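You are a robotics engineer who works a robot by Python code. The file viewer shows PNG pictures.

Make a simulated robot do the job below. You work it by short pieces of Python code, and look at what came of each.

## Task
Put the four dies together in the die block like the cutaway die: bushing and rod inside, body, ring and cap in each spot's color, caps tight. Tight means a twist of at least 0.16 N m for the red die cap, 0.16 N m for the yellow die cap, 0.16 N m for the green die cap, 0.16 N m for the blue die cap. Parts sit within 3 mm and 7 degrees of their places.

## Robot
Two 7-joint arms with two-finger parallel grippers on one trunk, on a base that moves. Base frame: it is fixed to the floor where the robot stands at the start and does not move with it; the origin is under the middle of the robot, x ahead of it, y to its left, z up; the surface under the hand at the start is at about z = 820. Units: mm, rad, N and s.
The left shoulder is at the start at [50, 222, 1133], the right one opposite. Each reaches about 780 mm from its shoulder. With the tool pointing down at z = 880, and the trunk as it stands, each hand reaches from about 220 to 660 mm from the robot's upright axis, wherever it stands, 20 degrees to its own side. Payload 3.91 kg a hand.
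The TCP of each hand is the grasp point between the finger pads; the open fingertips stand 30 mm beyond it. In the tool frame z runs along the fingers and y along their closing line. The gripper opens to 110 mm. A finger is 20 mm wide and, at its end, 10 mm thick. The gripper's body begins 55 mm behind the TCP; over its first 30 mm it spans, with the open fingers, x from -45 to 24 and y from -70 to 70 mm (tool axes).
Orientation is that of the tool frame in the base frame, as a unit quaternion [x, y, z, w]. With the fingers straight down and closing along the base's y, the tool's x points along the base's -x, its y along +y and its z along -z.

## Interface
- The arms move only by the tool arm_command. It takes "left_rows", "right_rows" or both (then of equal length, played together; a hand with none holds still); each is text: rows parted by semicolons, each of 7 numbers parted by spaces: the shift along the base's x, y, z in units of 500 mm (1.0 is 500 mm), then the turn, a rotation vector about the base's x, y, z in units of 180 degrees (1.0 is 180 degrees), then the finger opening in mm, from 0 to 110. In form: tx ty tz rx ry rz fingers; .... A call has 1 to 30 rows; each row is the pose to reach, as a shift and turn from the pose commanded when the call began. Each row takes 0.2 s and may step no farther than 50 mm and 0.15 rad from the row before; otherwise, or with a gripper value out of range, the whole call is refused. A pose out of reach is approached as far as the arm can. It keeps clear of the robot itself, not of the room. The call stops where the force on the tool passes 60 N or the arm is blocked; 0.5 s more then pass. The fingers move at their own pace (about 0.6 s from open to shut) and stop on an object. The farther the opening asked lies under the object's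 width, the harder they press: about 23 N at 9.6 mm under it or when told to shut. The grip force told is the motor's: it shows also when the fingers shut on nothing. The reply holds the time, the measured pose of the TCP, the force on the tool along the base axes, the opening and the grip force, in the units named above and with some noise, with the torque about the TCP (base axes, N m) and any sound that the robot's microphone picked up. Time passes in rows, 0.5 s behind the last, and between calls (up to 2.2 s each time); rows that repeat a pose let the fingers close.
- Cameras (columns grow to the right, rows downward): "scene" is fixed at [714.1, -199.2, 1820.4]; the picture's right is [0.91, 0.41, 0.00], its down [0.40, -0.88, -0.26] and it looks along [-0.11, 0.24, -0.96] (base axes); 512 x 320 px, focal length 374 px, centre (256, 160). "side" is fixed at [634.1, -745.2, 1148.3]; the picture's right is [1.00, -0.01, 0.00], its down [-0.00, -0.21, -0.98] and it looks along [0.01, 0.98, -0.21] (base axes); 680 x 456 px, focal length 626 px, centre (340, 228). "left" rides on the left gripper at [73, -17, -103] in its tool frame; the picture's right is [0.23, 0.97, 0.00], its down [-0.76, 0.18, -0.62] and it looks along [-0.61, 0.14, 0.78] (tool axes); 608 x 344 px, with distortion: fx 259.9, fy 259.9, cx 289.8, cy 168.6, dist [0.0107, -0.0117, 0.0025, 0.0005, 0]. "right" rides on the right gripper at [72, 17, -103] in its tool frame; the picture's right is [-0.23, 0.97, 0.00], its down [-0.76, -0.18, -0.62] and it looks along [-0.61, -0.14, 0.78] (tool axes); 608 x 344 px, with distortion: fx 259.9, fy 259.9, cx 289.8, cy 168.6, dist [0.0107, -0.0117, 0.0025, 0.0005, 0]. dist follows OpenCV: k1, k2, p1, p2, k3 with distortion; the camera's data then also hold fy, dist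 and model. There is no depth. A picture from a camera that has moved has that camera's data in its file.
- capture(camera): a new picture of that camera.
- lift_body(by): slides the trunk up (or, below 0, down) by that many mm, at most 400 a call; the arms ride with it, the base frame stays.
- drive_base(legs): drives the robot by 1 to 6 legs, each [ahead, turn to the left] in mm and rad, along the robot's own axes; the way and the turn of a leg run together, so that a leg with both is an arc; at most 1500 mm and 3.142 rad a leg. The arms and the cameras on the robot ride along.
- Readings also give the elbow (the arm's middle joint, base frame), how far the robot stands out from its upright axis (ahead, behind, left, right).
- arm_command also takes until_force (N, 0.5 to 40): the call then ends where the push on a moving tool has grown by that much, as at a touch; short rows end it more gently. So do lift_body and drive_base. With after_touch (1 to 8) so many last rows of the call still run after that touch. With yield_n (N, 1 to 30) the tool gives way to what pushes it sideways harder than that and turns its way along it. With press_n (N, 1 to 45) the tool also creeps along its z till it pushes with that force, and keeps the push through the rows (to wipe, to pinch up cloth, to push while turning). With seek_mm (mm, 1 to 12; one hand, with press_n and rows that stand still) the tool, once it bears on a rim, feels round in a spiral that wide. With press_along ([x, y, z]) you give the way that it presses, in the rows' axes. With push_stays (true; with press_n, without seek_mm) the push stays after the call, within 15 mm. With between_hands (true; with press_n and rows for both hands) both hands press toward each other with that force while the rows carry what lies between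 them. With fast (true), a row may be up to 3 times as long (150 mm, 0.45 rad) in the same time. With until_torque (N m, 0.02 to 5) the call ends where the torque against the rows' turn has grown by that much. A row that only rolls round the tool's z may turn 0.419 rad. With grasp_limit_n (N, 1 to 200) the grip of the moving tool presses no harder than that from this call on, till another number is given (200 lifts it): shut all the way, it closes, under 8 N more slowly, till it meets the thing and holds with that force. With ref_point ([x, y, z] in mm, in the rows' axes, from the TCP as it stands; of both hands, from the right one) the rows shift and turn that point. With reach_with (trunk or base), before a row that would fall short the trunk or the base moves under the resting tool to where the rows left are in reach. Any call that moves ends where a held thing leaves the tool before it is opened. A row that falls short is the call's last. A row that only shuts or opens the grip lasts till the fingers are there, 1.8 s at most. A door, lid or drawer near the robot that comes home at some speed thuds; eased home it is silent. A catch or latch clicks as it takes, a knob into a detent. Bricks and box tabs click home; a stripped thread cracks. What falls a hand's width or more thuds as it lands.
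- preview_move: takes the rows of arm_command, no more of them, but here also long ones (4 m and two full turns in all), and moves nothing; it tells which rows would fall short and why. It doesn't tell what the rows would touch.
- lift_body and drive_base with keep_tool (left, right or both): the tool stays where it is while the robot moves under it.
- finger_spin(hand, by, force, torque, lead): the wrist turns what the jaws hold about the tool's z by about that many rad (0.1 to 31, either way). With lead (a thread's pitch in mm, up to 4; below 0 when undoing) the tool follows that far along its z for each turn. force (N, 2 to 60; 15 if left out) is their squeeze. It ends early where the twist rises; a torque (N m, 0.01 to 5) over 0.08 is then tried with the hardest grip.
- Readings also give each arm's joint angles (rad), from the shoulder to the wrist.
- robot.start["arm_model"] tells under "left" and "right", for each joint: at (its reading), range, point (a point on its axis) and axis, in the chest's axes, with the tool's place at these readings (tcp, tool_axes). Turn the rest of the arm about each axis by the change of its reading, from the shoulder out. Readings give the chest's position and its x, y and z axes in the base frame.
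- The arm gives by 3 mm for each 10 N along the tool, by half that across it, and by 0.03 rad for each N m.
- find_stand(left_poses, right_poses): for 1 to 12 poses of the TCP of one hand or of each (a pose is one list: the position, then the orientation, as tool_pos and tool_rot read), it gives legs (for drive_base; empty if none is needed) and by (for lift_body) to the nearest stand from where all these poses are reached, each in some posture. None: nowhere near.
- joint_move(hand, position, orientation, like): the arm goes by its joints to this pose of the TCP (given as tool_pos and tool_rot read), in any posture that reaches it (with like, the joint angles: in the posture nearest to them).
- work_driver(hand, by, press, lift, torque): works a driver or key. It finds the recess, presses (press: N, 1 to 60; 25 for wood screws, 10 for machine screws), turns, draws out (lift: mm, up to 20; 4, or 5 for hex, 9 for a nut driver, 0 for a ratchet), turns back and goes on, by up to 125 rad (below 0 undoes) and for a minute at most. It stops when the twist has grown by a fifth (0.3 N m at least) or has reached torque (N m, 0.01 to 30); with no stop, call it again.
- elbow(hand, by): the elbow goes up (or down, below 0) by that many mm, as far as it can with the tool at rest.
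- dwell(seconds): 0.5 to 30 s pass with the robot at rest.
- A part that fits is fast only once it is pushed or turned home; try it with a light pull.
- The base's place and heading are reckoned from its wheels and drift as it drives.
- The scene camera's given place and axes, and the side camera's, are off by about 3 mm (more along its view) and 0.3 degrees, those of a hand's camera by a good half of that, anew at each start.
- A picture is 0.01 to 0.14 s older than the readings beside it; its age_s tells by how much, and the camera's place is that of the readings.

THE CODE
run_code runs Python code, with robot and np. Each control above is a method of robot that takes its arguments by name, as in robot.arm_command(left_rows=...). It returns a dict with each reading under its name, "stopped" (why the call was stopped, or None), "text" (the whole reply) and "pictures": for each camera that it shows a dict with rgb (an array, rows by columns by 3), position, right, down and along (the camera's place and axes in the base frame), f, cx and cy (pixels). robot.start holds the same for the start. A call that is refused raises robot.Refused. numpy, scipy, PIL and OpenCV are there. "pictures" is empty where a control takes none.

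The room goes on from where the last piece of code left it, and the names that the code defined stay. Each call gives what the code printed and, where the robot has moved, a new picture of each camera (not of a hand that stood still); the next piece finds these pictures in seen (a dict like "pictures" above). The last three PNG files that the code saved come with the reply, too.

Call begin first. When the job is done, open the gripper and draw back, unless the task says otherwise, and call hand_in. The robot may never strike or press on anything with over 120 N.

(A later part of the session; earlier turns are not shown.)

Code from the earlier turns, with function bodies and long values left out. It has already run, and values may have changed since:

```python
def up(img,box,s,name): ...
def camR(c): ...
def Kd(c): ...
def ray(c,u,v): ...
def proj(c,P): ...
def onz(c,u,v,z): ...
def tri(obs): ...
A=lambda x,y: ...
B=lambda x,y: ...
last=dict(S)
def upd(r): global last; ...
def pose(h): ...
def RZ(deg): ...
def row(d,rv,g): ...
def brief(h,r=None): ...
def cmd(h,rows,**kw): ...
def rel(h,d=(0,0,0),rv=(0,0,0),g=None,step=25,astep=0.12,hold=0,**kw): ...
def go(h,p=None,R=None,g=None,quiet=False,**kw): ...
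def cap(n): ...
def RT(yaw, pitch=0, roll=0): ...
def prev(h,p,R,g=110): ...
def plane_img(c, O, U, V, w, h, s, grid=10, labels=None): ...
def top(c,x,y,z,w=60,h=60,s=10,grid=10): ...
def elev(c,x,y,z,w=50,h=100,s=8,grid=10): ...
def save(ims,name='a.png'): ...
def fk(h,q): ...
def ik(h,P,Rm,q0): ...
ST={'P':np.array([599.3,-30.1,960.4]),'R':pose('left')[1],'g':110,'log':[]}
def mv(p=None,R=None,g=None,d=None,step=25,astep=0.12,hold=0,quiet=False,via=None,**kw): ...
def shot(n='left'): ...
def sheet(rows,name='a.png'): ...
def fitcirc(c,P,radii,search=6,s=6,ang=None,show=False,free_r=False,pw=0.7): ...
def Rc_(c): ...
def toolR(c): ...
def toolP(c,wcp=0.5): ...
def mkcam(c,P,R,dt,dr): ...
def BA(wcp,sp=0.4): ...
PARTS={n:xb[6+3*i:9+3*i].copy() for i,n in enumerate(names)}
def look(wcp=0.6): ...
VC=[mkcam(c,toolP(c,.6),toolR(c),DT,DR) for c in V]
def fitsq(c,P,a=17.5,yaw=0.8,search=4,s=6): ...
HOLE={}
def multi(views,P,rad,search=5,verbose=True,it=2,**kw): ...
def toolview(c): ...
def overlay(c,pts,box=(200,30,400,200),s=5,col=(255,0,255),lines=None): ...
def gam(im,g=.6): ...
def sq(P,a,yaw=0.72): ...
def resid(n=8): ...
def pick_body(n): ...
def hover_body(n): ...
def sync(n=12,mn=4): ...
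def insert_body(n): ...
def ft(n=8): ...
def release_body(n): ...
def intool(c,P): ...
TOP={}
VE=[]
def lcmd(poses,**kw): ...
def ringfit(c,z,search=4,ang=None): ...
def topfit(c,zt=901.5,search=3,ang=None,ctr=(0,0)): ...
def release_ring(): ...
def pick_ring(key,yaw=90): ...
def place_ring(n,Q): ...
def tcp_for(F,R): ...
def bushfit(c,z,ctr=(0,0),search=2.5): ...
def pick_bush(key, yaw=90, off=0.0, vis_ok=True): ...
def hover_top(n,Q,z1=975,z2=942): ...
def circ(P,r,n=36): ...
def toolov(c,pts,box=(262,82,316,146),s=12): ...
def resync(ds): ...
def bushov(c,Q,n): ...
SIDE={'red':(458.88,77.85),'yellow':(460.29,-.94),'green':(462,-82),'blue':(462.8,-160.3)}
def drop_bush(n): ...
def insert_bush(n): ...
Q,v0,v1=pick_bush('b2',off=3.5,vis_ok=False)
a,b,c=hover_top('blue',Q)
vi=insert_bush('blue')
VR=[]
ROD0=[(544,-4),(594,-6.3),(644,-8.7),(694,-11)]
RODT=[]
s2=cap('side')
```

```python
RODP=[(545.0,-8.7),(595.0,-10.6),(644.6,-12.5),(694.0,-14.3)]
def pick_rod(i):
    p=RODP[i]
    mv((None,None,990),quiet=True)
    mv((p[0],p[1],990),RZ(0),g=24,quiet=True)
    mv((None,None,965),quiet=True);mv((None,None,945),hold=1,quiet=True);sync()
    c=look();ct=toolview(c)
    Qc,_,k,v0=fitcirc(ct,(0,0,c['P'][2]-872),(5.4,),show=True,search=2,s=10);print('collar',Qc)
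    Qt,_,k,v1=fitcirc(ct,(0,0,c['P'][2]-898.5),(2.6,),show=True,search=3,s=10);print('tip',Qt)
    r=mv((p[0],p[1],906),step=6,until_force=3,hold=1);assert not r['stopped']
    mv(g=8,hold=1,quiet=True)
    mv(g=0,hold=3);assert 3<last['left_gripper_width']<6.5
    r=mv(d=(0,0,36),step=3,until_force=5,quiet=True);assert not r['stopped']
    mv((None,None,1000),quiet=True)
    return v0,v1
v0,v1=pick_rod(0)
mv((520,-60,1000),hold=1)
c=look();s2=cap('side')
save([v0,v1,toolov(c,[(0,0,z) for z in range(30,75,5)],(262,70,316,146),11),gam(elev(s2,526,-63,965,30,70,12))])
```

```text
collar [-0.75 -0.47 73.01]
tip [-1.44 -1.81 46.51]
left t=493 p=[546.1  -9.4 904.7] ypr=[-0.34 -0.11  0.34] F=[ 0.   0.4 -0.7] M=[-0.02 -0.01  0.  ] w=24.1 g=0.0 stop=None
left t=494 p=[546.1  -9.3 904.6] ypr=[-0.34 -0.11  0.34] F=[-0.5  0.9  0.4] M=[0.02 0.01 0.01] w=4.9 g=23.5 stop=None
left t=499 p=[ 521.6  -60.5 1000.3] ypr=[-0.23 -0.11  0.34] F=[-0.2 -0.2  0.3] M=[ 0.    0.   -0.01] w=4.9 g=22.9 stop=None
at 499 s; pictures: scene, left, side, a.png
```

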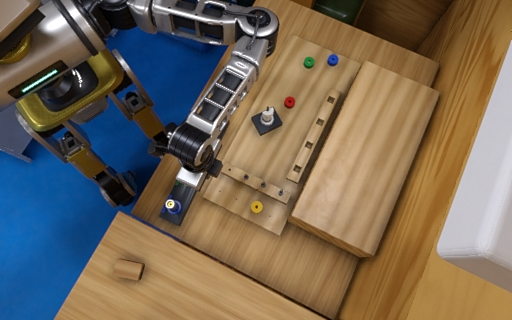

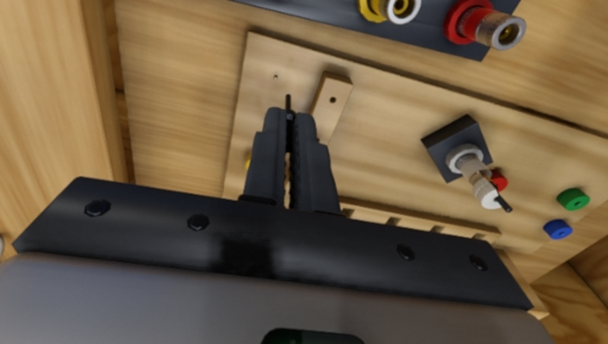

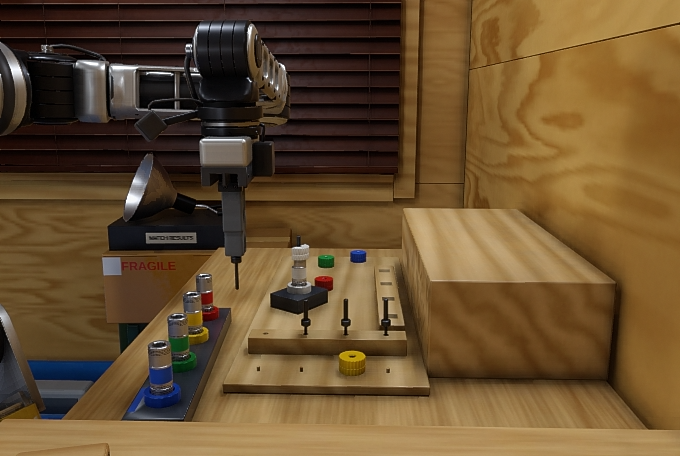

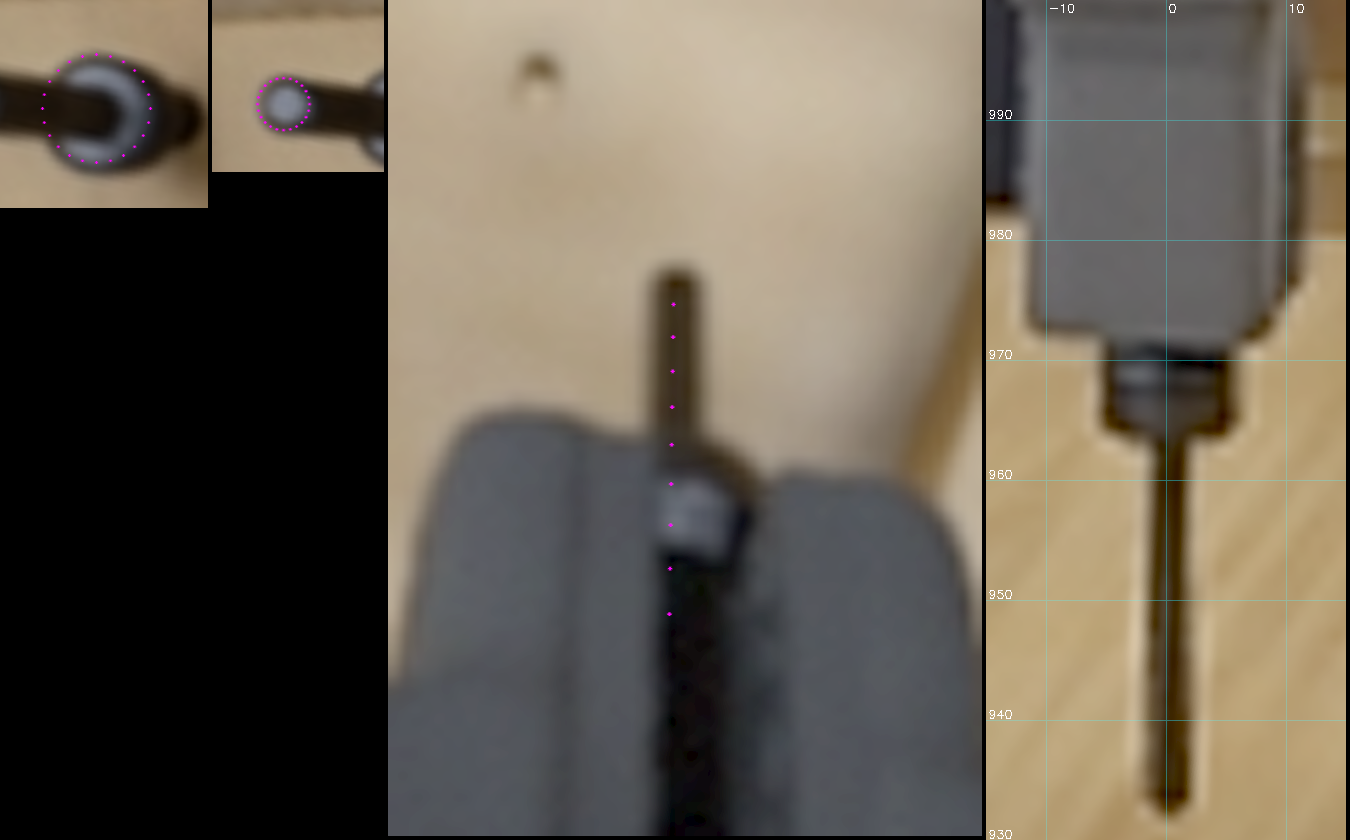

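```python
def hover_rod(n):
    t=TOP[n]
    mv((t[0]+12,t[1],1005),quiet=True);mv((t[0],t[1],1005),hold=1,quiet=True);sync()
    c=look();a=topfit(c,901.2);print('top from above',a[:2],ST['P'])
    e=a[0][:2]-[0,0.2];assert np.linalg.norm(e)<3.5
    mv(d=ST['R'].apply([e[0],e[1],0])*.6+[0,0,-28],step=10,hold=1,quiet=True)
    return rodview(n)
def rodview(n):
    c=look();b=topfit(c,901.2);print('top near',b[:2],ST['P'])
    s2=cap('side');zt=c['P'][2]-901.2
    save([toolov(c,np.vstack([circ((0,0,zt),11),[(0,0,z) for z in range(45,90,5)]]),(262,70,316,130),12),gam(elev(s2,*SIDE[n],920,36,50,15,5))])
    return b
b=hover_rod('red')
```

```text
top from above (array([  1.64,  -1.67, 103.94]), np.float64(0.9971579182461094)) [ 453.22   84.7  1004.77]
top near (array([-0.21,  0.3 , 75.51]), np.float64(0.9928561142400418)) [452.23  83.58 976.77]
at 503 s; pictures: scene, left, side, a.png
```

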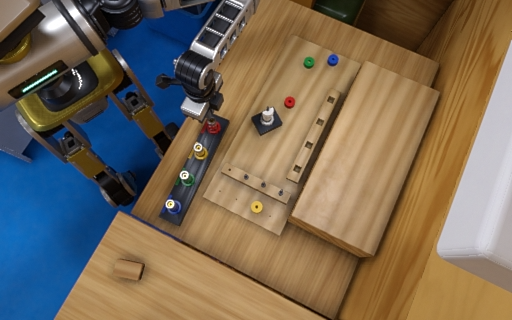

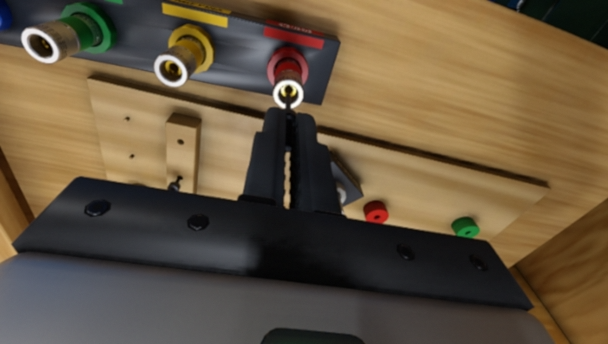

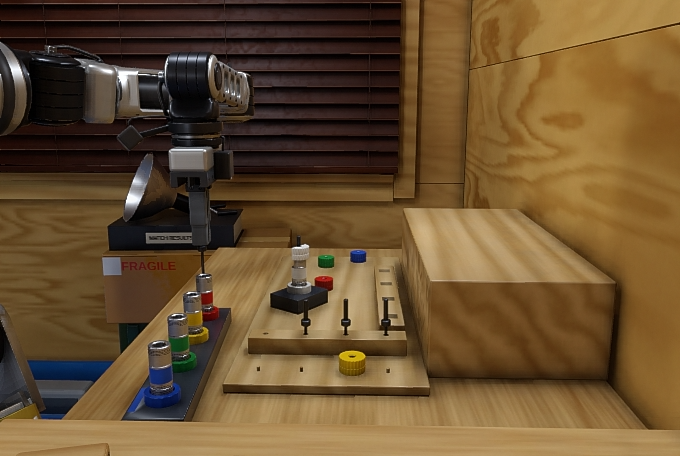

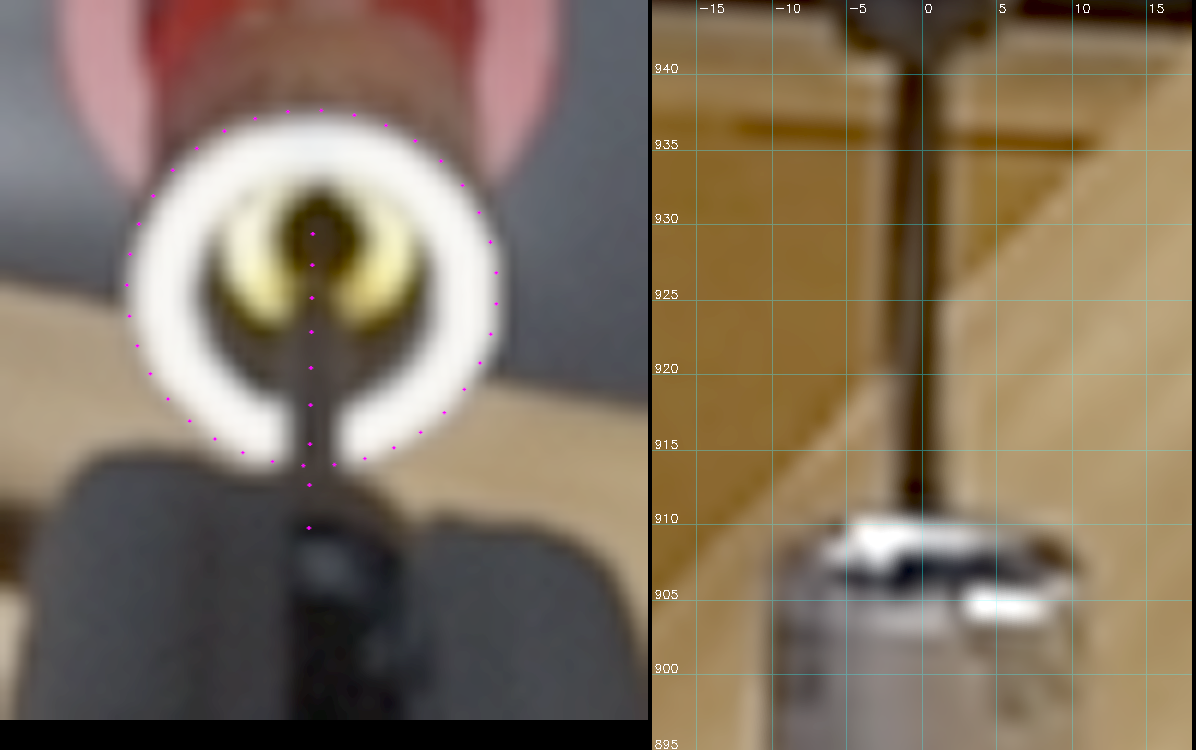

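```python
mv(d=(0.25,0.1,0),quiet=True)
r=mv((None,None,929),step=1.7,until_force=3);print(ft(2))
c=look();s2=cap('side');save([toolov(c,None,(262,80,316,150),10),gam(elev(s2,*SIDE['red'],915,36,50,14,5))])
```

```text
left t=509 p=[452.5  83.9 934.3] ypr=[-0.34 -0.11  0.34] F=[-0.7  0.5 -0.2] M=[-0.02  0.01 -0.01] w=4.9 g=22.9 stop=stopped in row 28 (left hand): the force on the tool changed by as much as was asked; the commanded pose now lies on the row's line, as far along as the tool got
(array([ 0.  , -0.35,  0.2 ]), array([ 10., -15., -25.]))
at 510 s; pictures: scene, left, side, a.png
```

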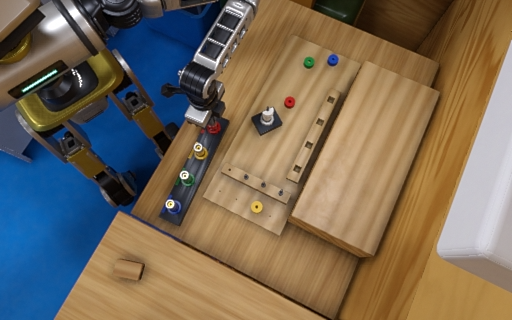

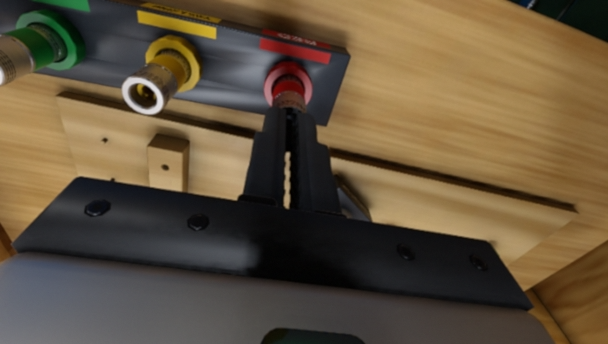

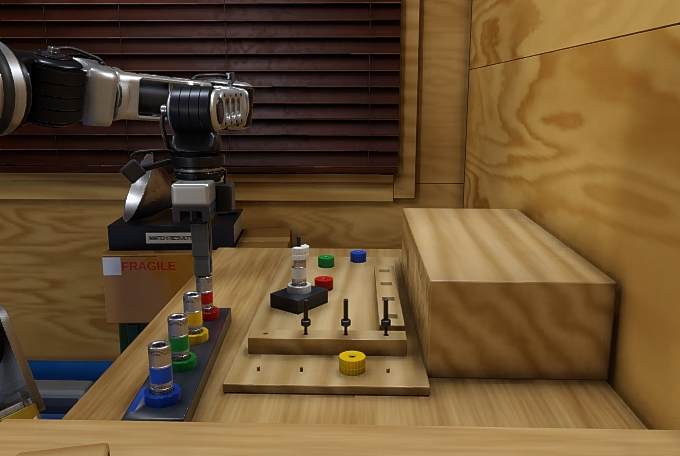

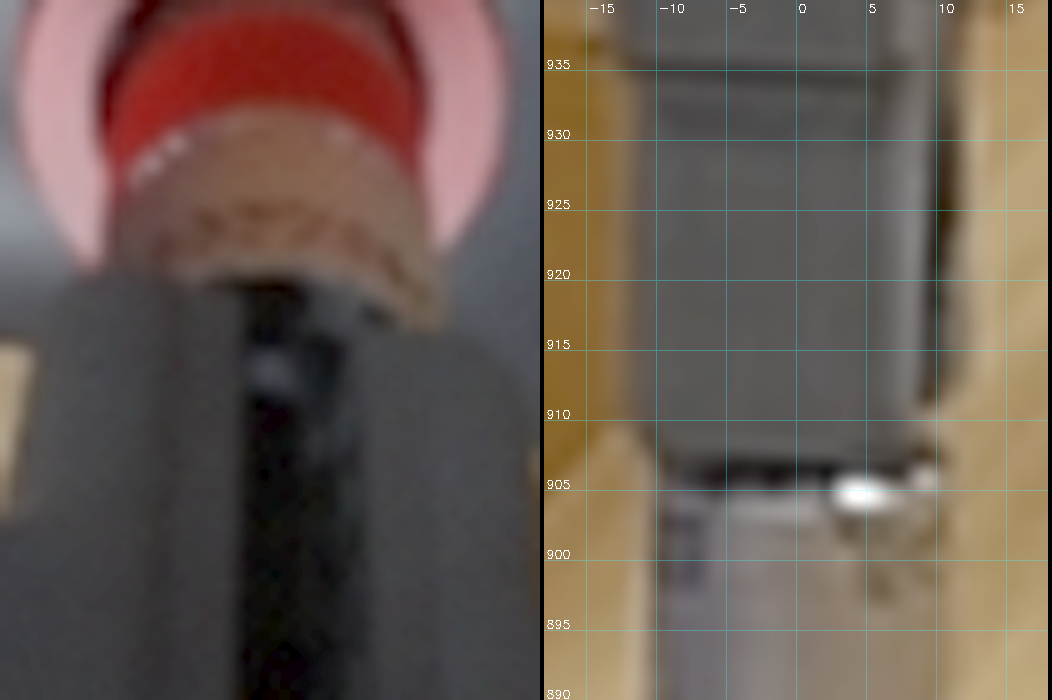

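```python
def release_rod():
    mv(g=16,hold=2,quiet=True);mv(g=26,hold=1,quiet=True);ST['log']=[]
    for z in (950,965,980): mv((None,None,z),step=8,quiet=True)
    sync()
release_rod()
c=look();s2=cap('side');t=TOP['red']
save([gam(elev(s2,458.9,77.8,890,44,110,8,5)),gam(elev(s2,584.4,158,902,44,110,8,5)),gam(top(c,t[0]+5,t[1],901.2,40,40,14,0))])
# cutaway heights from calibrated hand views
cut=[k for k in VC+VR+VE]
ims=[gam(top(k,578.5,162,938,40,40,4,10)) for k in cut]
sheet([ims[i:i+10] for i in (0,10,20)],'b.png')
```

```text
at 514 s; pictures: scene, left, side, a.png, b.png
```

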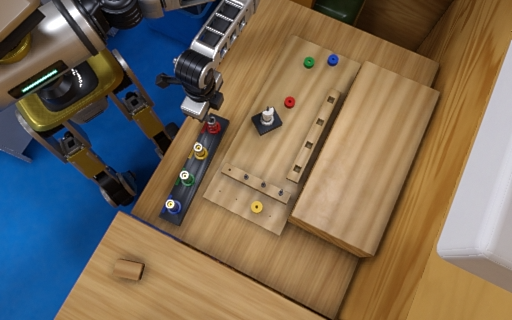

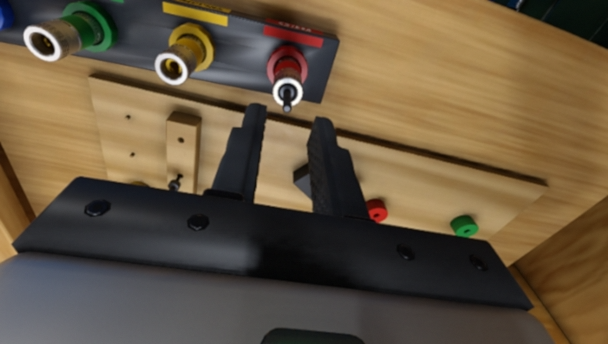

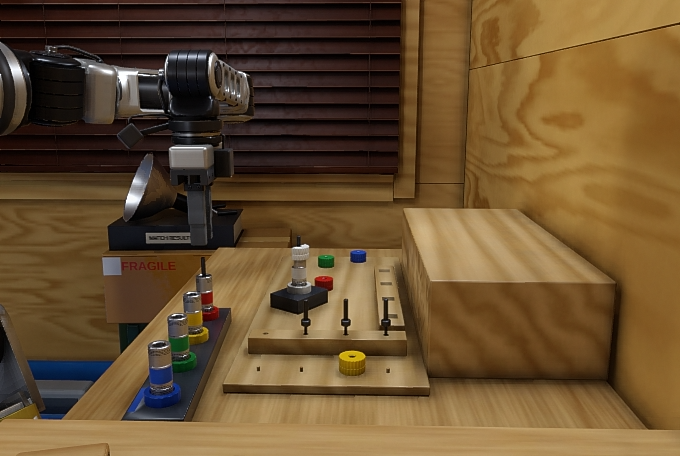

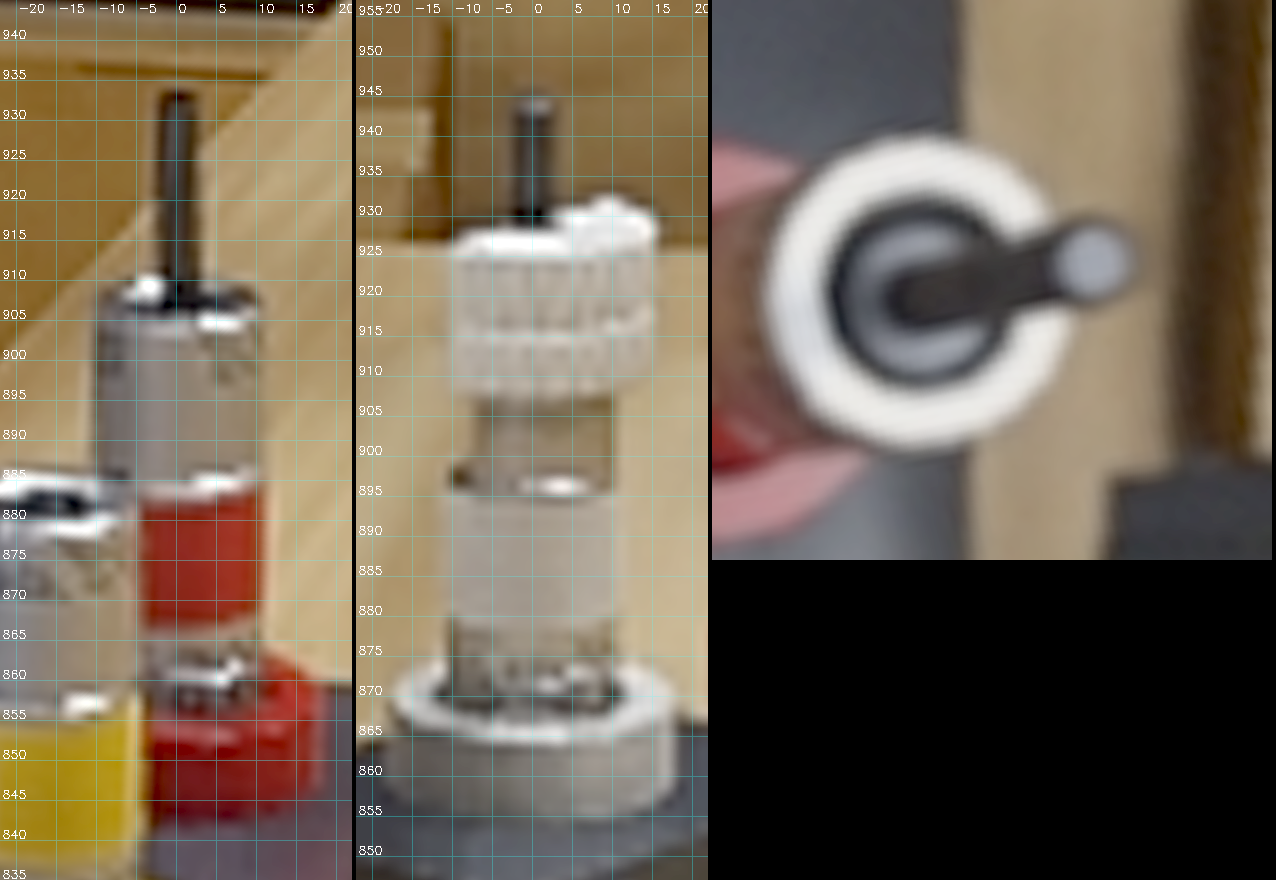

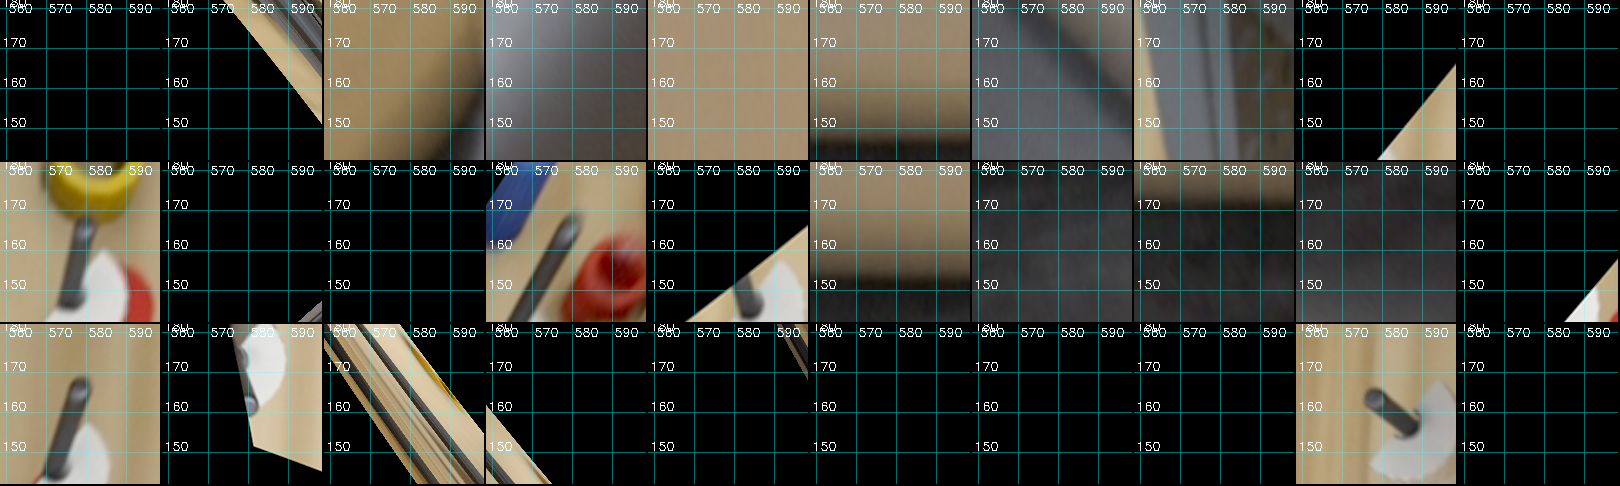

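```python
v0,v1=pick_rod(1)
b=hover_rod('yellow')
```

```text
collar [ 0.15 -2.13 73.  ]
tip [-0.8  -2.34 46.5 ]
left t=520 p=[594.1 -11.  906.2] ypr=[-0.11 -0.11  0.23] F=[ 0.2 -0.1  1.1] M=[-0.01  0.   -0.01] w=23.8 g=0.1 stop=None
left t=522 p=[594.1 -10.9 906.2] ypr=[-0.11 -0.11  0.23] F=[-0.2 -0.4  0.4] M=[ 0.02 -0.01 -0.02] w=4.7 g=23.1 stop=None
top from above (array([  1.82,  -0.83, 103.76]), np.float64(0.9950706303479482)) [ 453.39    3.32 1004.97]
top near (array([-0.45,  0.73, 75.8 ]), np.float64(0.9876059648331792)) [452.3    2.7  976.97]
at 529 s; pictures: scene, left, side, a.png
```

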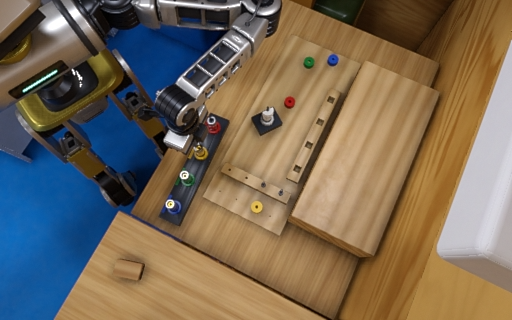

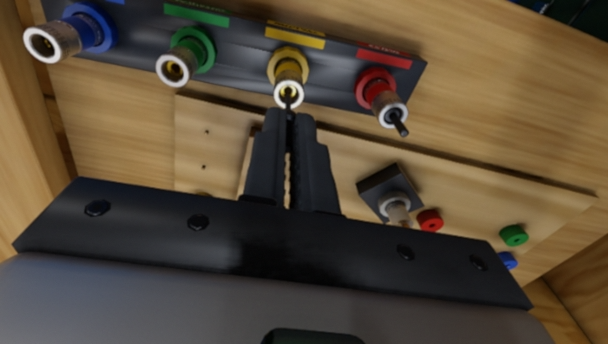

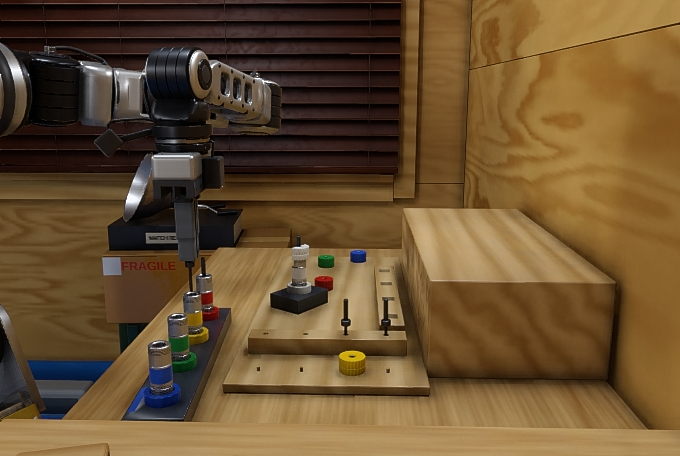

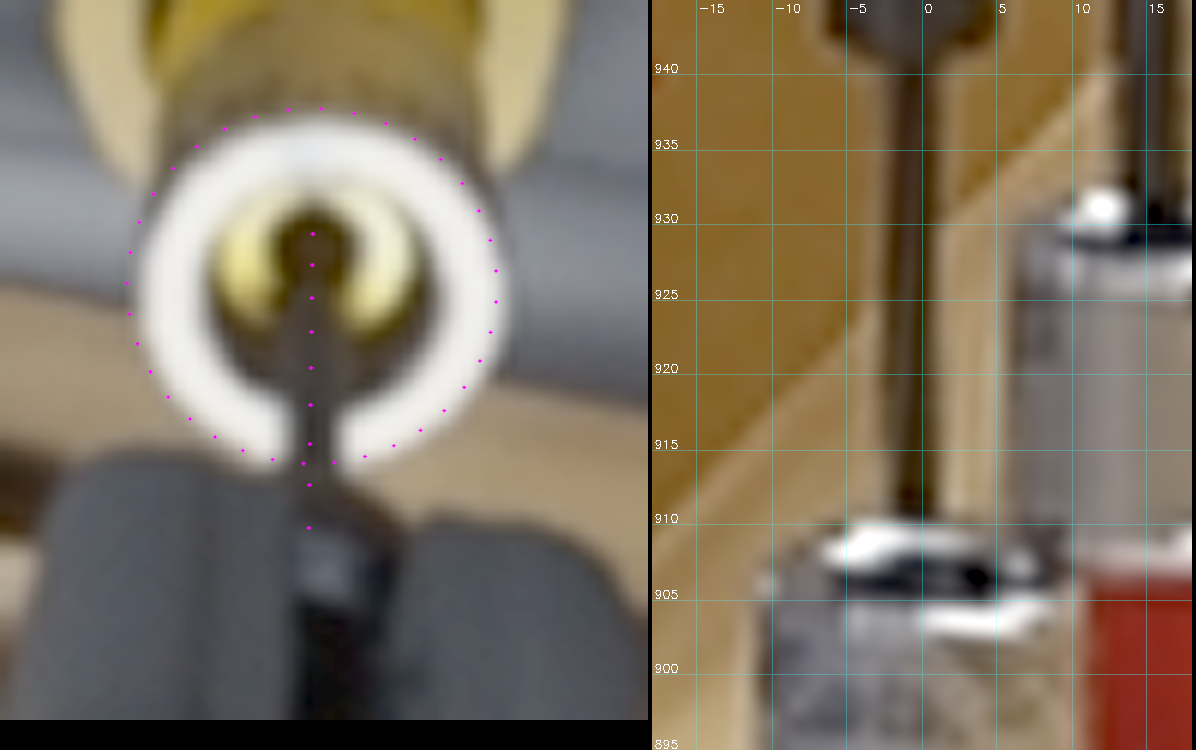

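```python
def insert_rod():
    r=mv((None,None,929),step=1.7,until_force=3)
    z=last['left_tool_pos'][2];assert z<936.5,z
    release_rod()
mv(d=(0.5,0.3,0),quiet=True)
insert_rod()
v0,v1=pick_rod(2)
b=hover_rod('green')
```

```text
left t=535 p=[452.7   2.5 934.7] ypr=[-0.11 -0.11  0.23] F=[0.1 0.3 0.5] M=[ 0.   -0.02  0.02] w=4.7 g=22.9 stop=stopped in row 28 (left hand): the force on the tool changed by as much as was asked; the commanded pose now lies on the row's line, as far along as the tool got
collar [-0.44 -0.58 72.1 ]
tip [-0.7  0.1 45.6]
left t=545 p=[645.3 -12.6 907.5] ypr=[-0.11 -0.11  0.23] F=[-0.2  0.5 -0.7] M=[0.02 0.   0.  ] w=23.8 g=0.0 stop=None
left t=547 p=[645.3 -12.6 907.5] ypr=[-0.11 -0.11  0.23] F=[0.  0.2 0.4] M=[-0.01  0.    0.02] w=4.6 g=23.0 stop=None
top from above (array([  0.77,  -0.75, 104.37]), np.float64(0.9990891949457976)) [ 454.3   -76.53 1005.6 ]
top near (array([-0.83,  0.57, 76.19]), np.float64(0.988741607521769)) [453.84 -77.1  977.6 ]
at 554 s; pictures: scene, left, side, a.png
```

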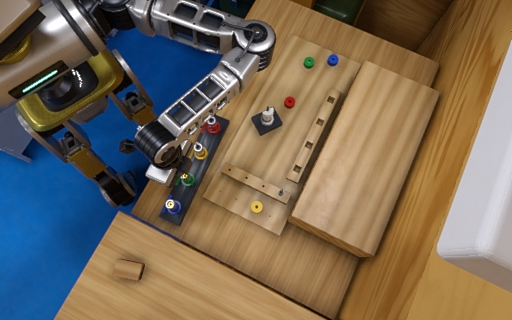

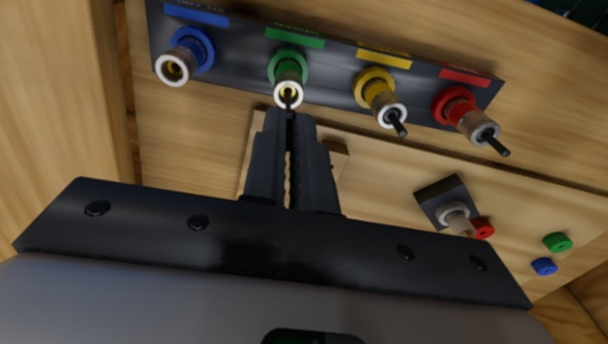

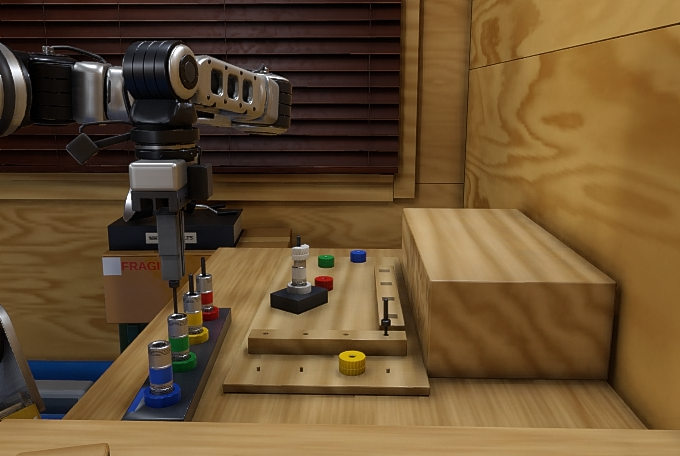

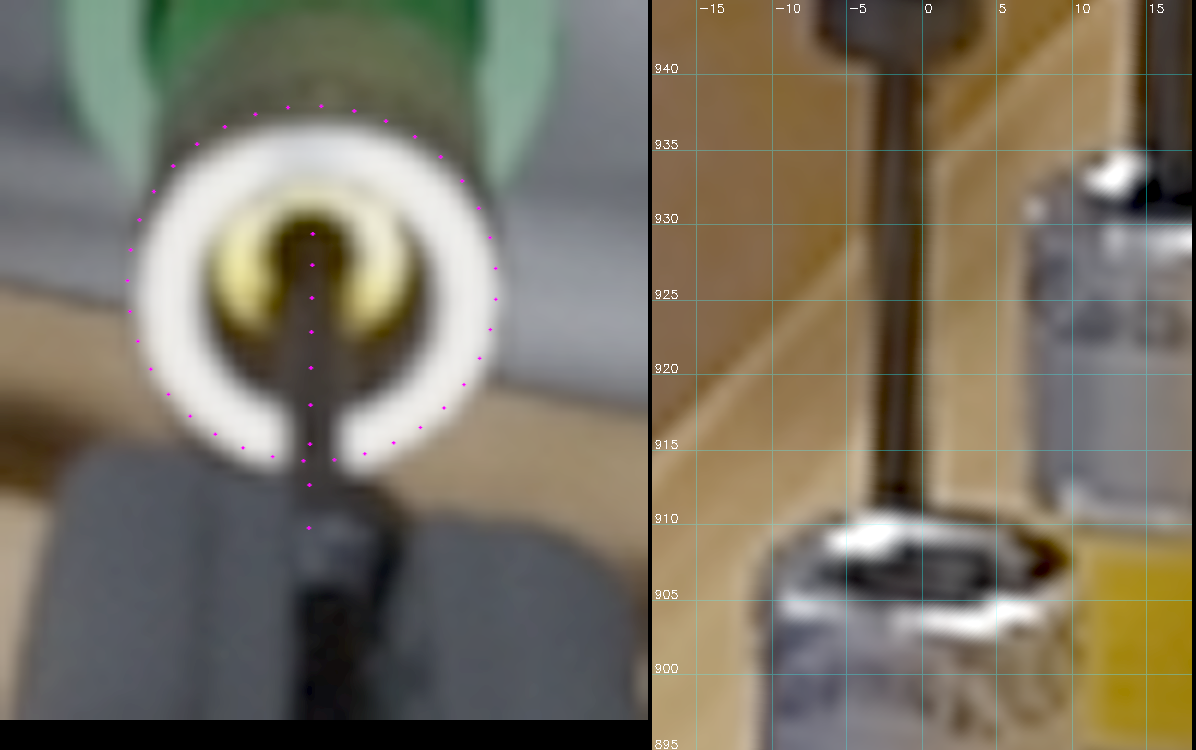

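```python
mv(d=(1.1,0.2,0),quiet=True)
insert_rod()
v0,v1=pick_rod(3)
b=hover_rod('blue')
```

```text
left t=561 p=[455.3 -76.1 934.5] ypr=[-0.11 -0.11  0.23] F=[-0.3 -0.1  0.5] M=[-0.02  0.01  0.  ] w=4.6 g=22.3 stop=stopped in row 28 (left hand): the force on the tool changed by as much as was asked; the commanded pose now lies on the row's line, as far along as the tool got
collar [ 0.45 -0.04 72.76]
tip [ 0.84  1.74 46.26]
left t=571 p=[694.  -13.8 905.5] ypr=[-0.12 -0.23  0.23] F=[-0.2 -1.4  0.6] M=[ 0.01  0.02 -0.03] w=24.1 g=0.0 stop=None
left t=573 p=[694.1 -14.1 905.4] ypr=[-0.35 -0.46  0.35] F=[ 0.8 -0.5 -0.5] M=[-0.02 -0.06 -0.01] w=4.8 g=23.0 stop=None
top from above (array([ -0.82,  -1.45, 104.05]), np.float64(1.0003593331598042)) [ 454.36 -155.92 1005.13]
top near (array([-0.91,  0.04, 75.82]), np.float64(0.9962467564155032)) [ 454.85 -156.91  977.13]
at 581 s; pictures: scene, left, side, a.png
```

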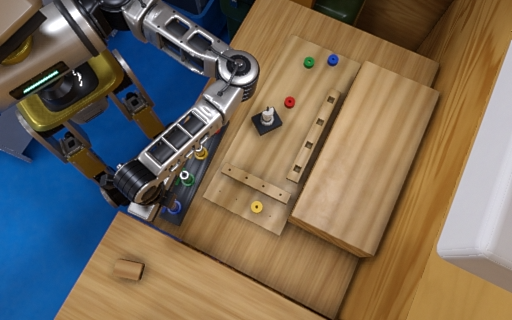

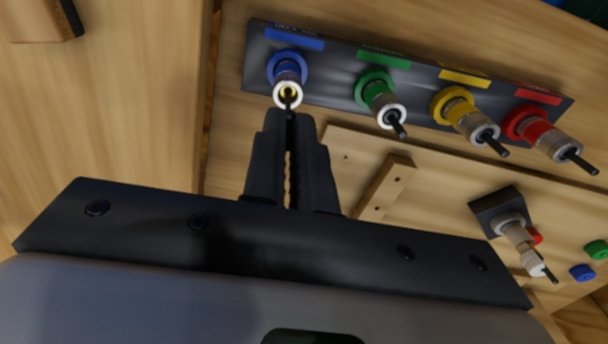

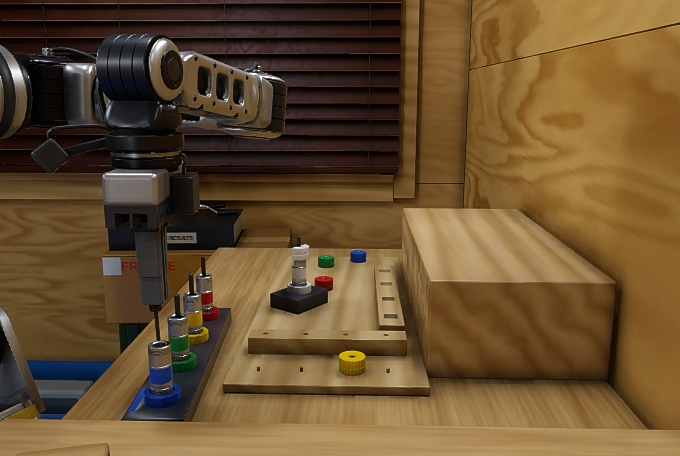

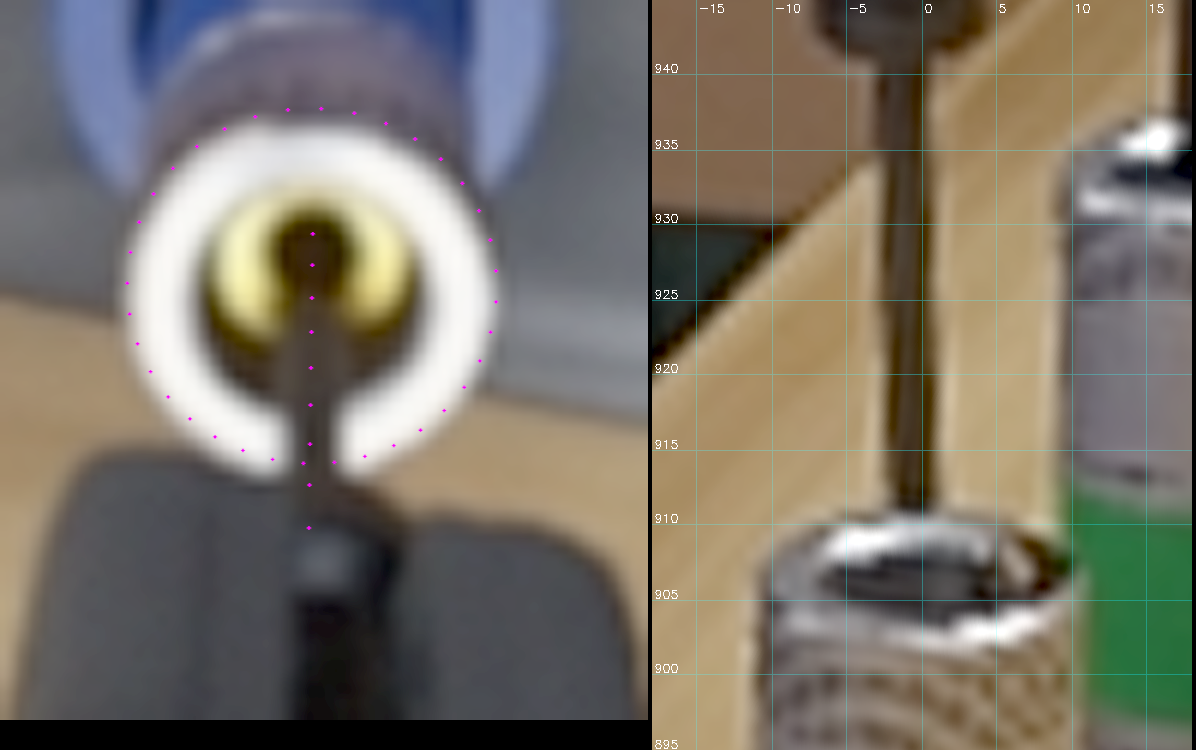

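```python
mv(d=(0.5,-0.2,0),quiet=True)
insert_rod()
VT=[]
for p,yaw in [((500,-140,985),0),((450,-70,985),0),((500,-40,985),0),((500,40,985),0),((460,70,985),0)]:
    mv(p,RZ(yaw),g=110,hold=1,quiet=True);VT.append(look())
sheet([[gam(top(c,*TOP[n][:2],901.2,40,40,6,0)) for c in VT] for n in HOLE])
mv((540,20,1000),quiet=True)
s2=cap('side')
save([gam(elev(s2,*p,890,40,100,8,5)) for p in SIDE.values()],'b.png')
```

```text
left t=588 p=[ 454.9 -156.8  933.3] ypr=[-0.23  0.11  0.11] F=[-0.5 -0.4  0.7] M=[ 0.   -0.02  0.03] w=4.8 g=23.5 stop=stopped in row 28 (left hand): the force on the tool changed by as much as was asked; the commanded pose now lies on the row's line, as far along as the tool got
at 599 s; pictures: scene, left, side, a.png, b.png
```

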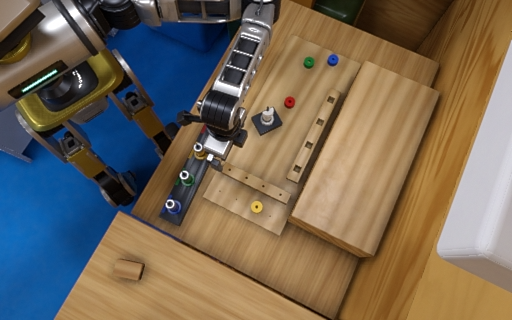

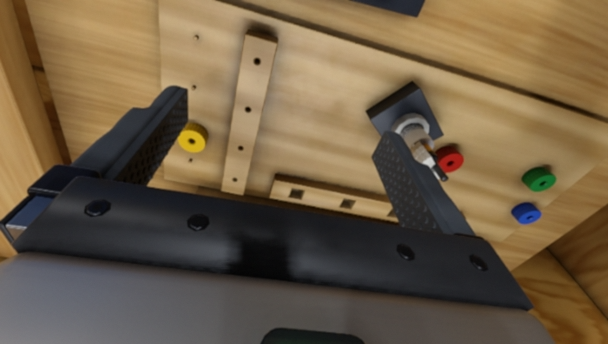

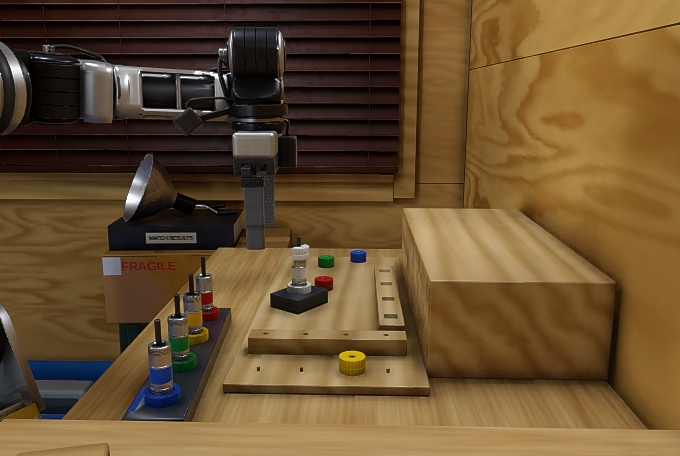

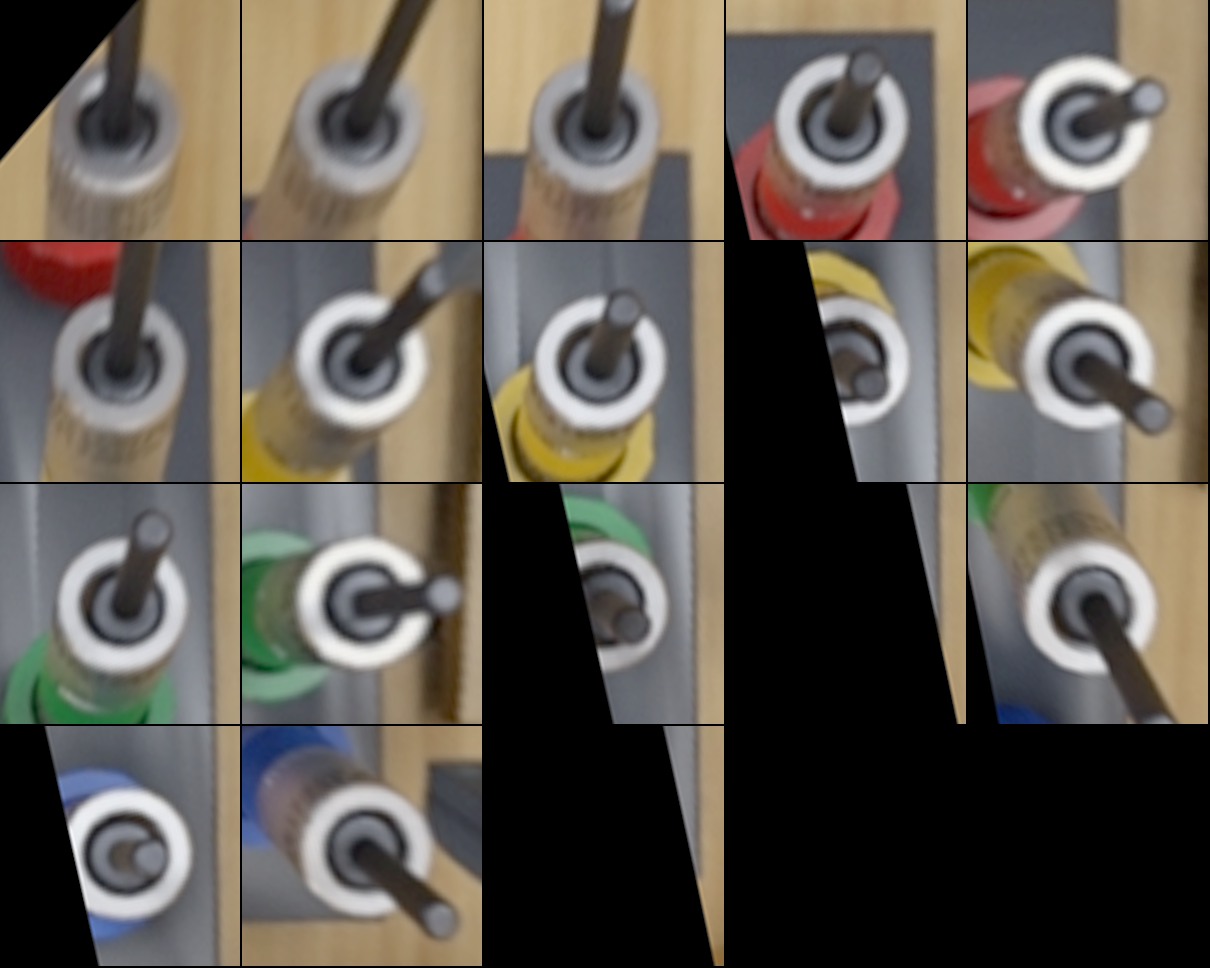

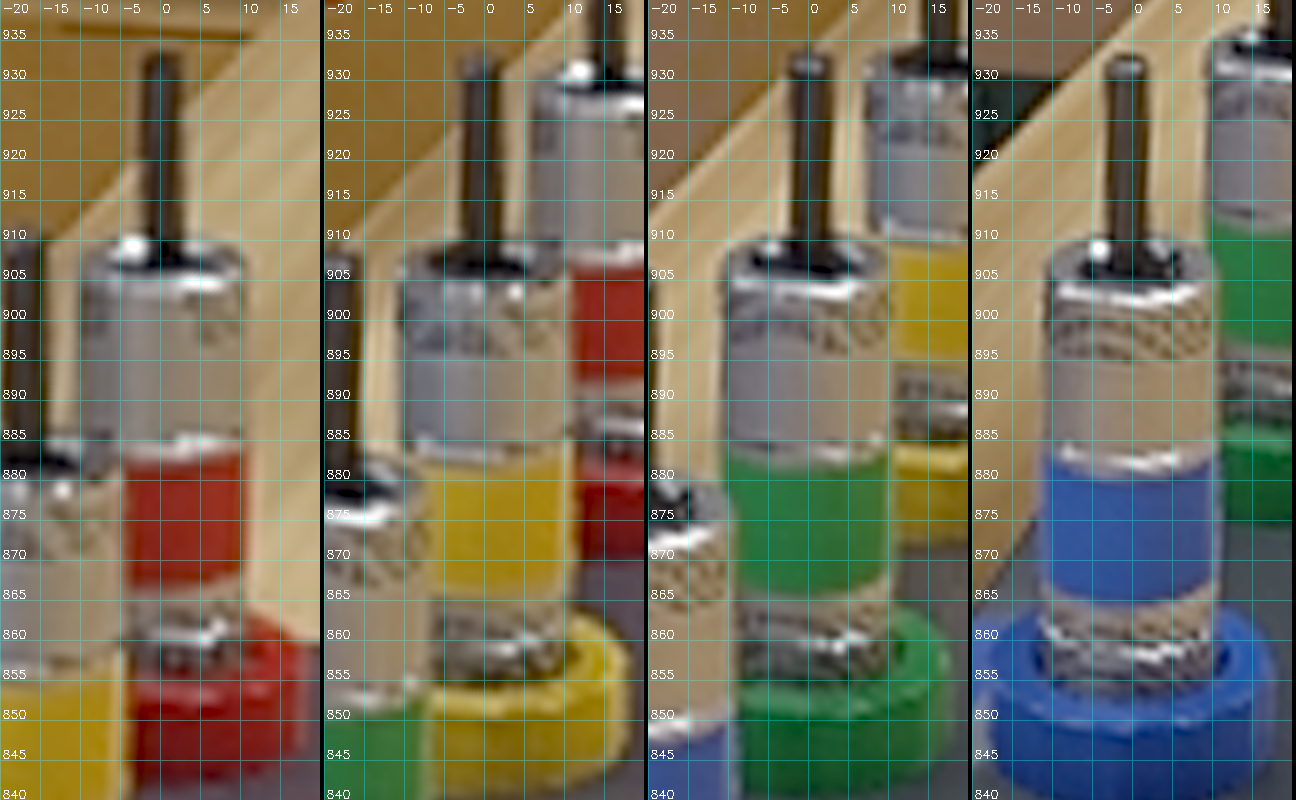

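```python
def capfit(c,z,search=3,ang=None):
    Q,s_,k,vis=fitcirc(toolview(c),(0,0,z),(15,),free_r=True,show=True,search=search,ang=ang);return Q,k,vis
def pick_cap(key,yaw=90):
    p=PARTS[key]
    mv((None,None,1005),quiet=True)
    mv((p[0],p[1],1005),RZ(yaw),g=42,quiet=True)
    mv((None,None,960),quiet=True);r=mv((None,None,895),hold=1,step=10,until_force=3,quiet=True);assert not r['stopped'];sync()
    c=look();Q,k,v0=capfit(c,c['P'][2]-849);print('cap at',Q,k);assert np.linalg.norm(Q[:2])<2.5
    mv(d=ST['R'].apply([Q[0],Q[1],0])*.7,quiet=True)
    r=mv((None,None,865),step=5,until_force=3,hold=1);assert not r['stopped']
    c=look();Q,k,v1=capfit(c,16);print('cap low',Q,k)
    if np.linalg.norm(Q[:2])>0.6: mv(d=ST['R'].apply([Q[0],Q[1]-.2,0])*.8,hold=1,quiet=True)
    mv(g=0,hold=3);assert 27<last['left_gripper_width']<31
    mv(d=(0,0,20),step=5,quiet=True)
    mv((None,None,1010),quiet=True)
    c=look();Q,k,v2=capfit(c,16);print('held',Q,k)
    save([v0,v1,v2],'b.png')
    return Q
def hover_cap(n,Q):
    t=TOP[n]
    mv((t[0]+25,t[1],1015),RZ(0),quiet=True);mv((t[0]+25,t[1],1000),hold=1,quiet=True);sync()
    c=look();a=topfit(c,901.2,ctr=(25,0));P=c['P']+c['R'].apply(a[0]);print('top from above',a[:2],P)
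    o=ST['R'].apply([Q[0],0.2,0])
    tgt=(P[:2]+t[:2])/2-o[:2]
    mv((tgt[0],tgt[1],1000),quiet=True);mv((None,None,968),step=10,hold=1)
    capview(n)
def capview(n):
    c=look();s2=cap('side');zt=c['P'][2]-901.2
    save([toolov(c,np.vstack([circ((0,0,zt),11),circ((0,0,zt+60),17.5),circ((0,0,16),15),circ((0,0,34),15)]),(250,50,330,175),7),gam(elev(s2,*SIDE[n],925,44,64,13,5))])
Q=pick_cap('rcap');hover_cap('red',Q)
```

```text
cap at [ 0.17 -0.02 46.4 ] 0.9978959380834698
left t=609 p=[616.2 242.1 864.9] ypr=[90.    0.16  0.32] F=[-0.8  0.4  0.1] M=[0.03 0.01 0.05] w=42.1 g=0.2 stop=None
cap low [-0.67  0.78 16.  ] 0.9986610250302905
left t=610 p=[614.7 243.  865.1] ypr=[90.    0.16  0.32] F=[-0.7  0.4  0.1] M=[ 0.03 -0.02 -0.02] w=30.1 g=23.4 stop=None
held [-0.25  0.25 16.  ] 0.993074754936083
top from above (array([25.61, -2.05, 99.32]), np.float64(0.9937651115422769)) [452.57  84.43 901.16]
left t=619 p=[452.1  83.5 967.6] ypr=[-0.12 -0.11  0.46] F=[ 0.   0.8 -0.1] M=[ 0.03  0.04 -0.01] w=30.1 g=23.1 stop=None
at 619 s; pictures: scene, left, side, b.png, a.png
```

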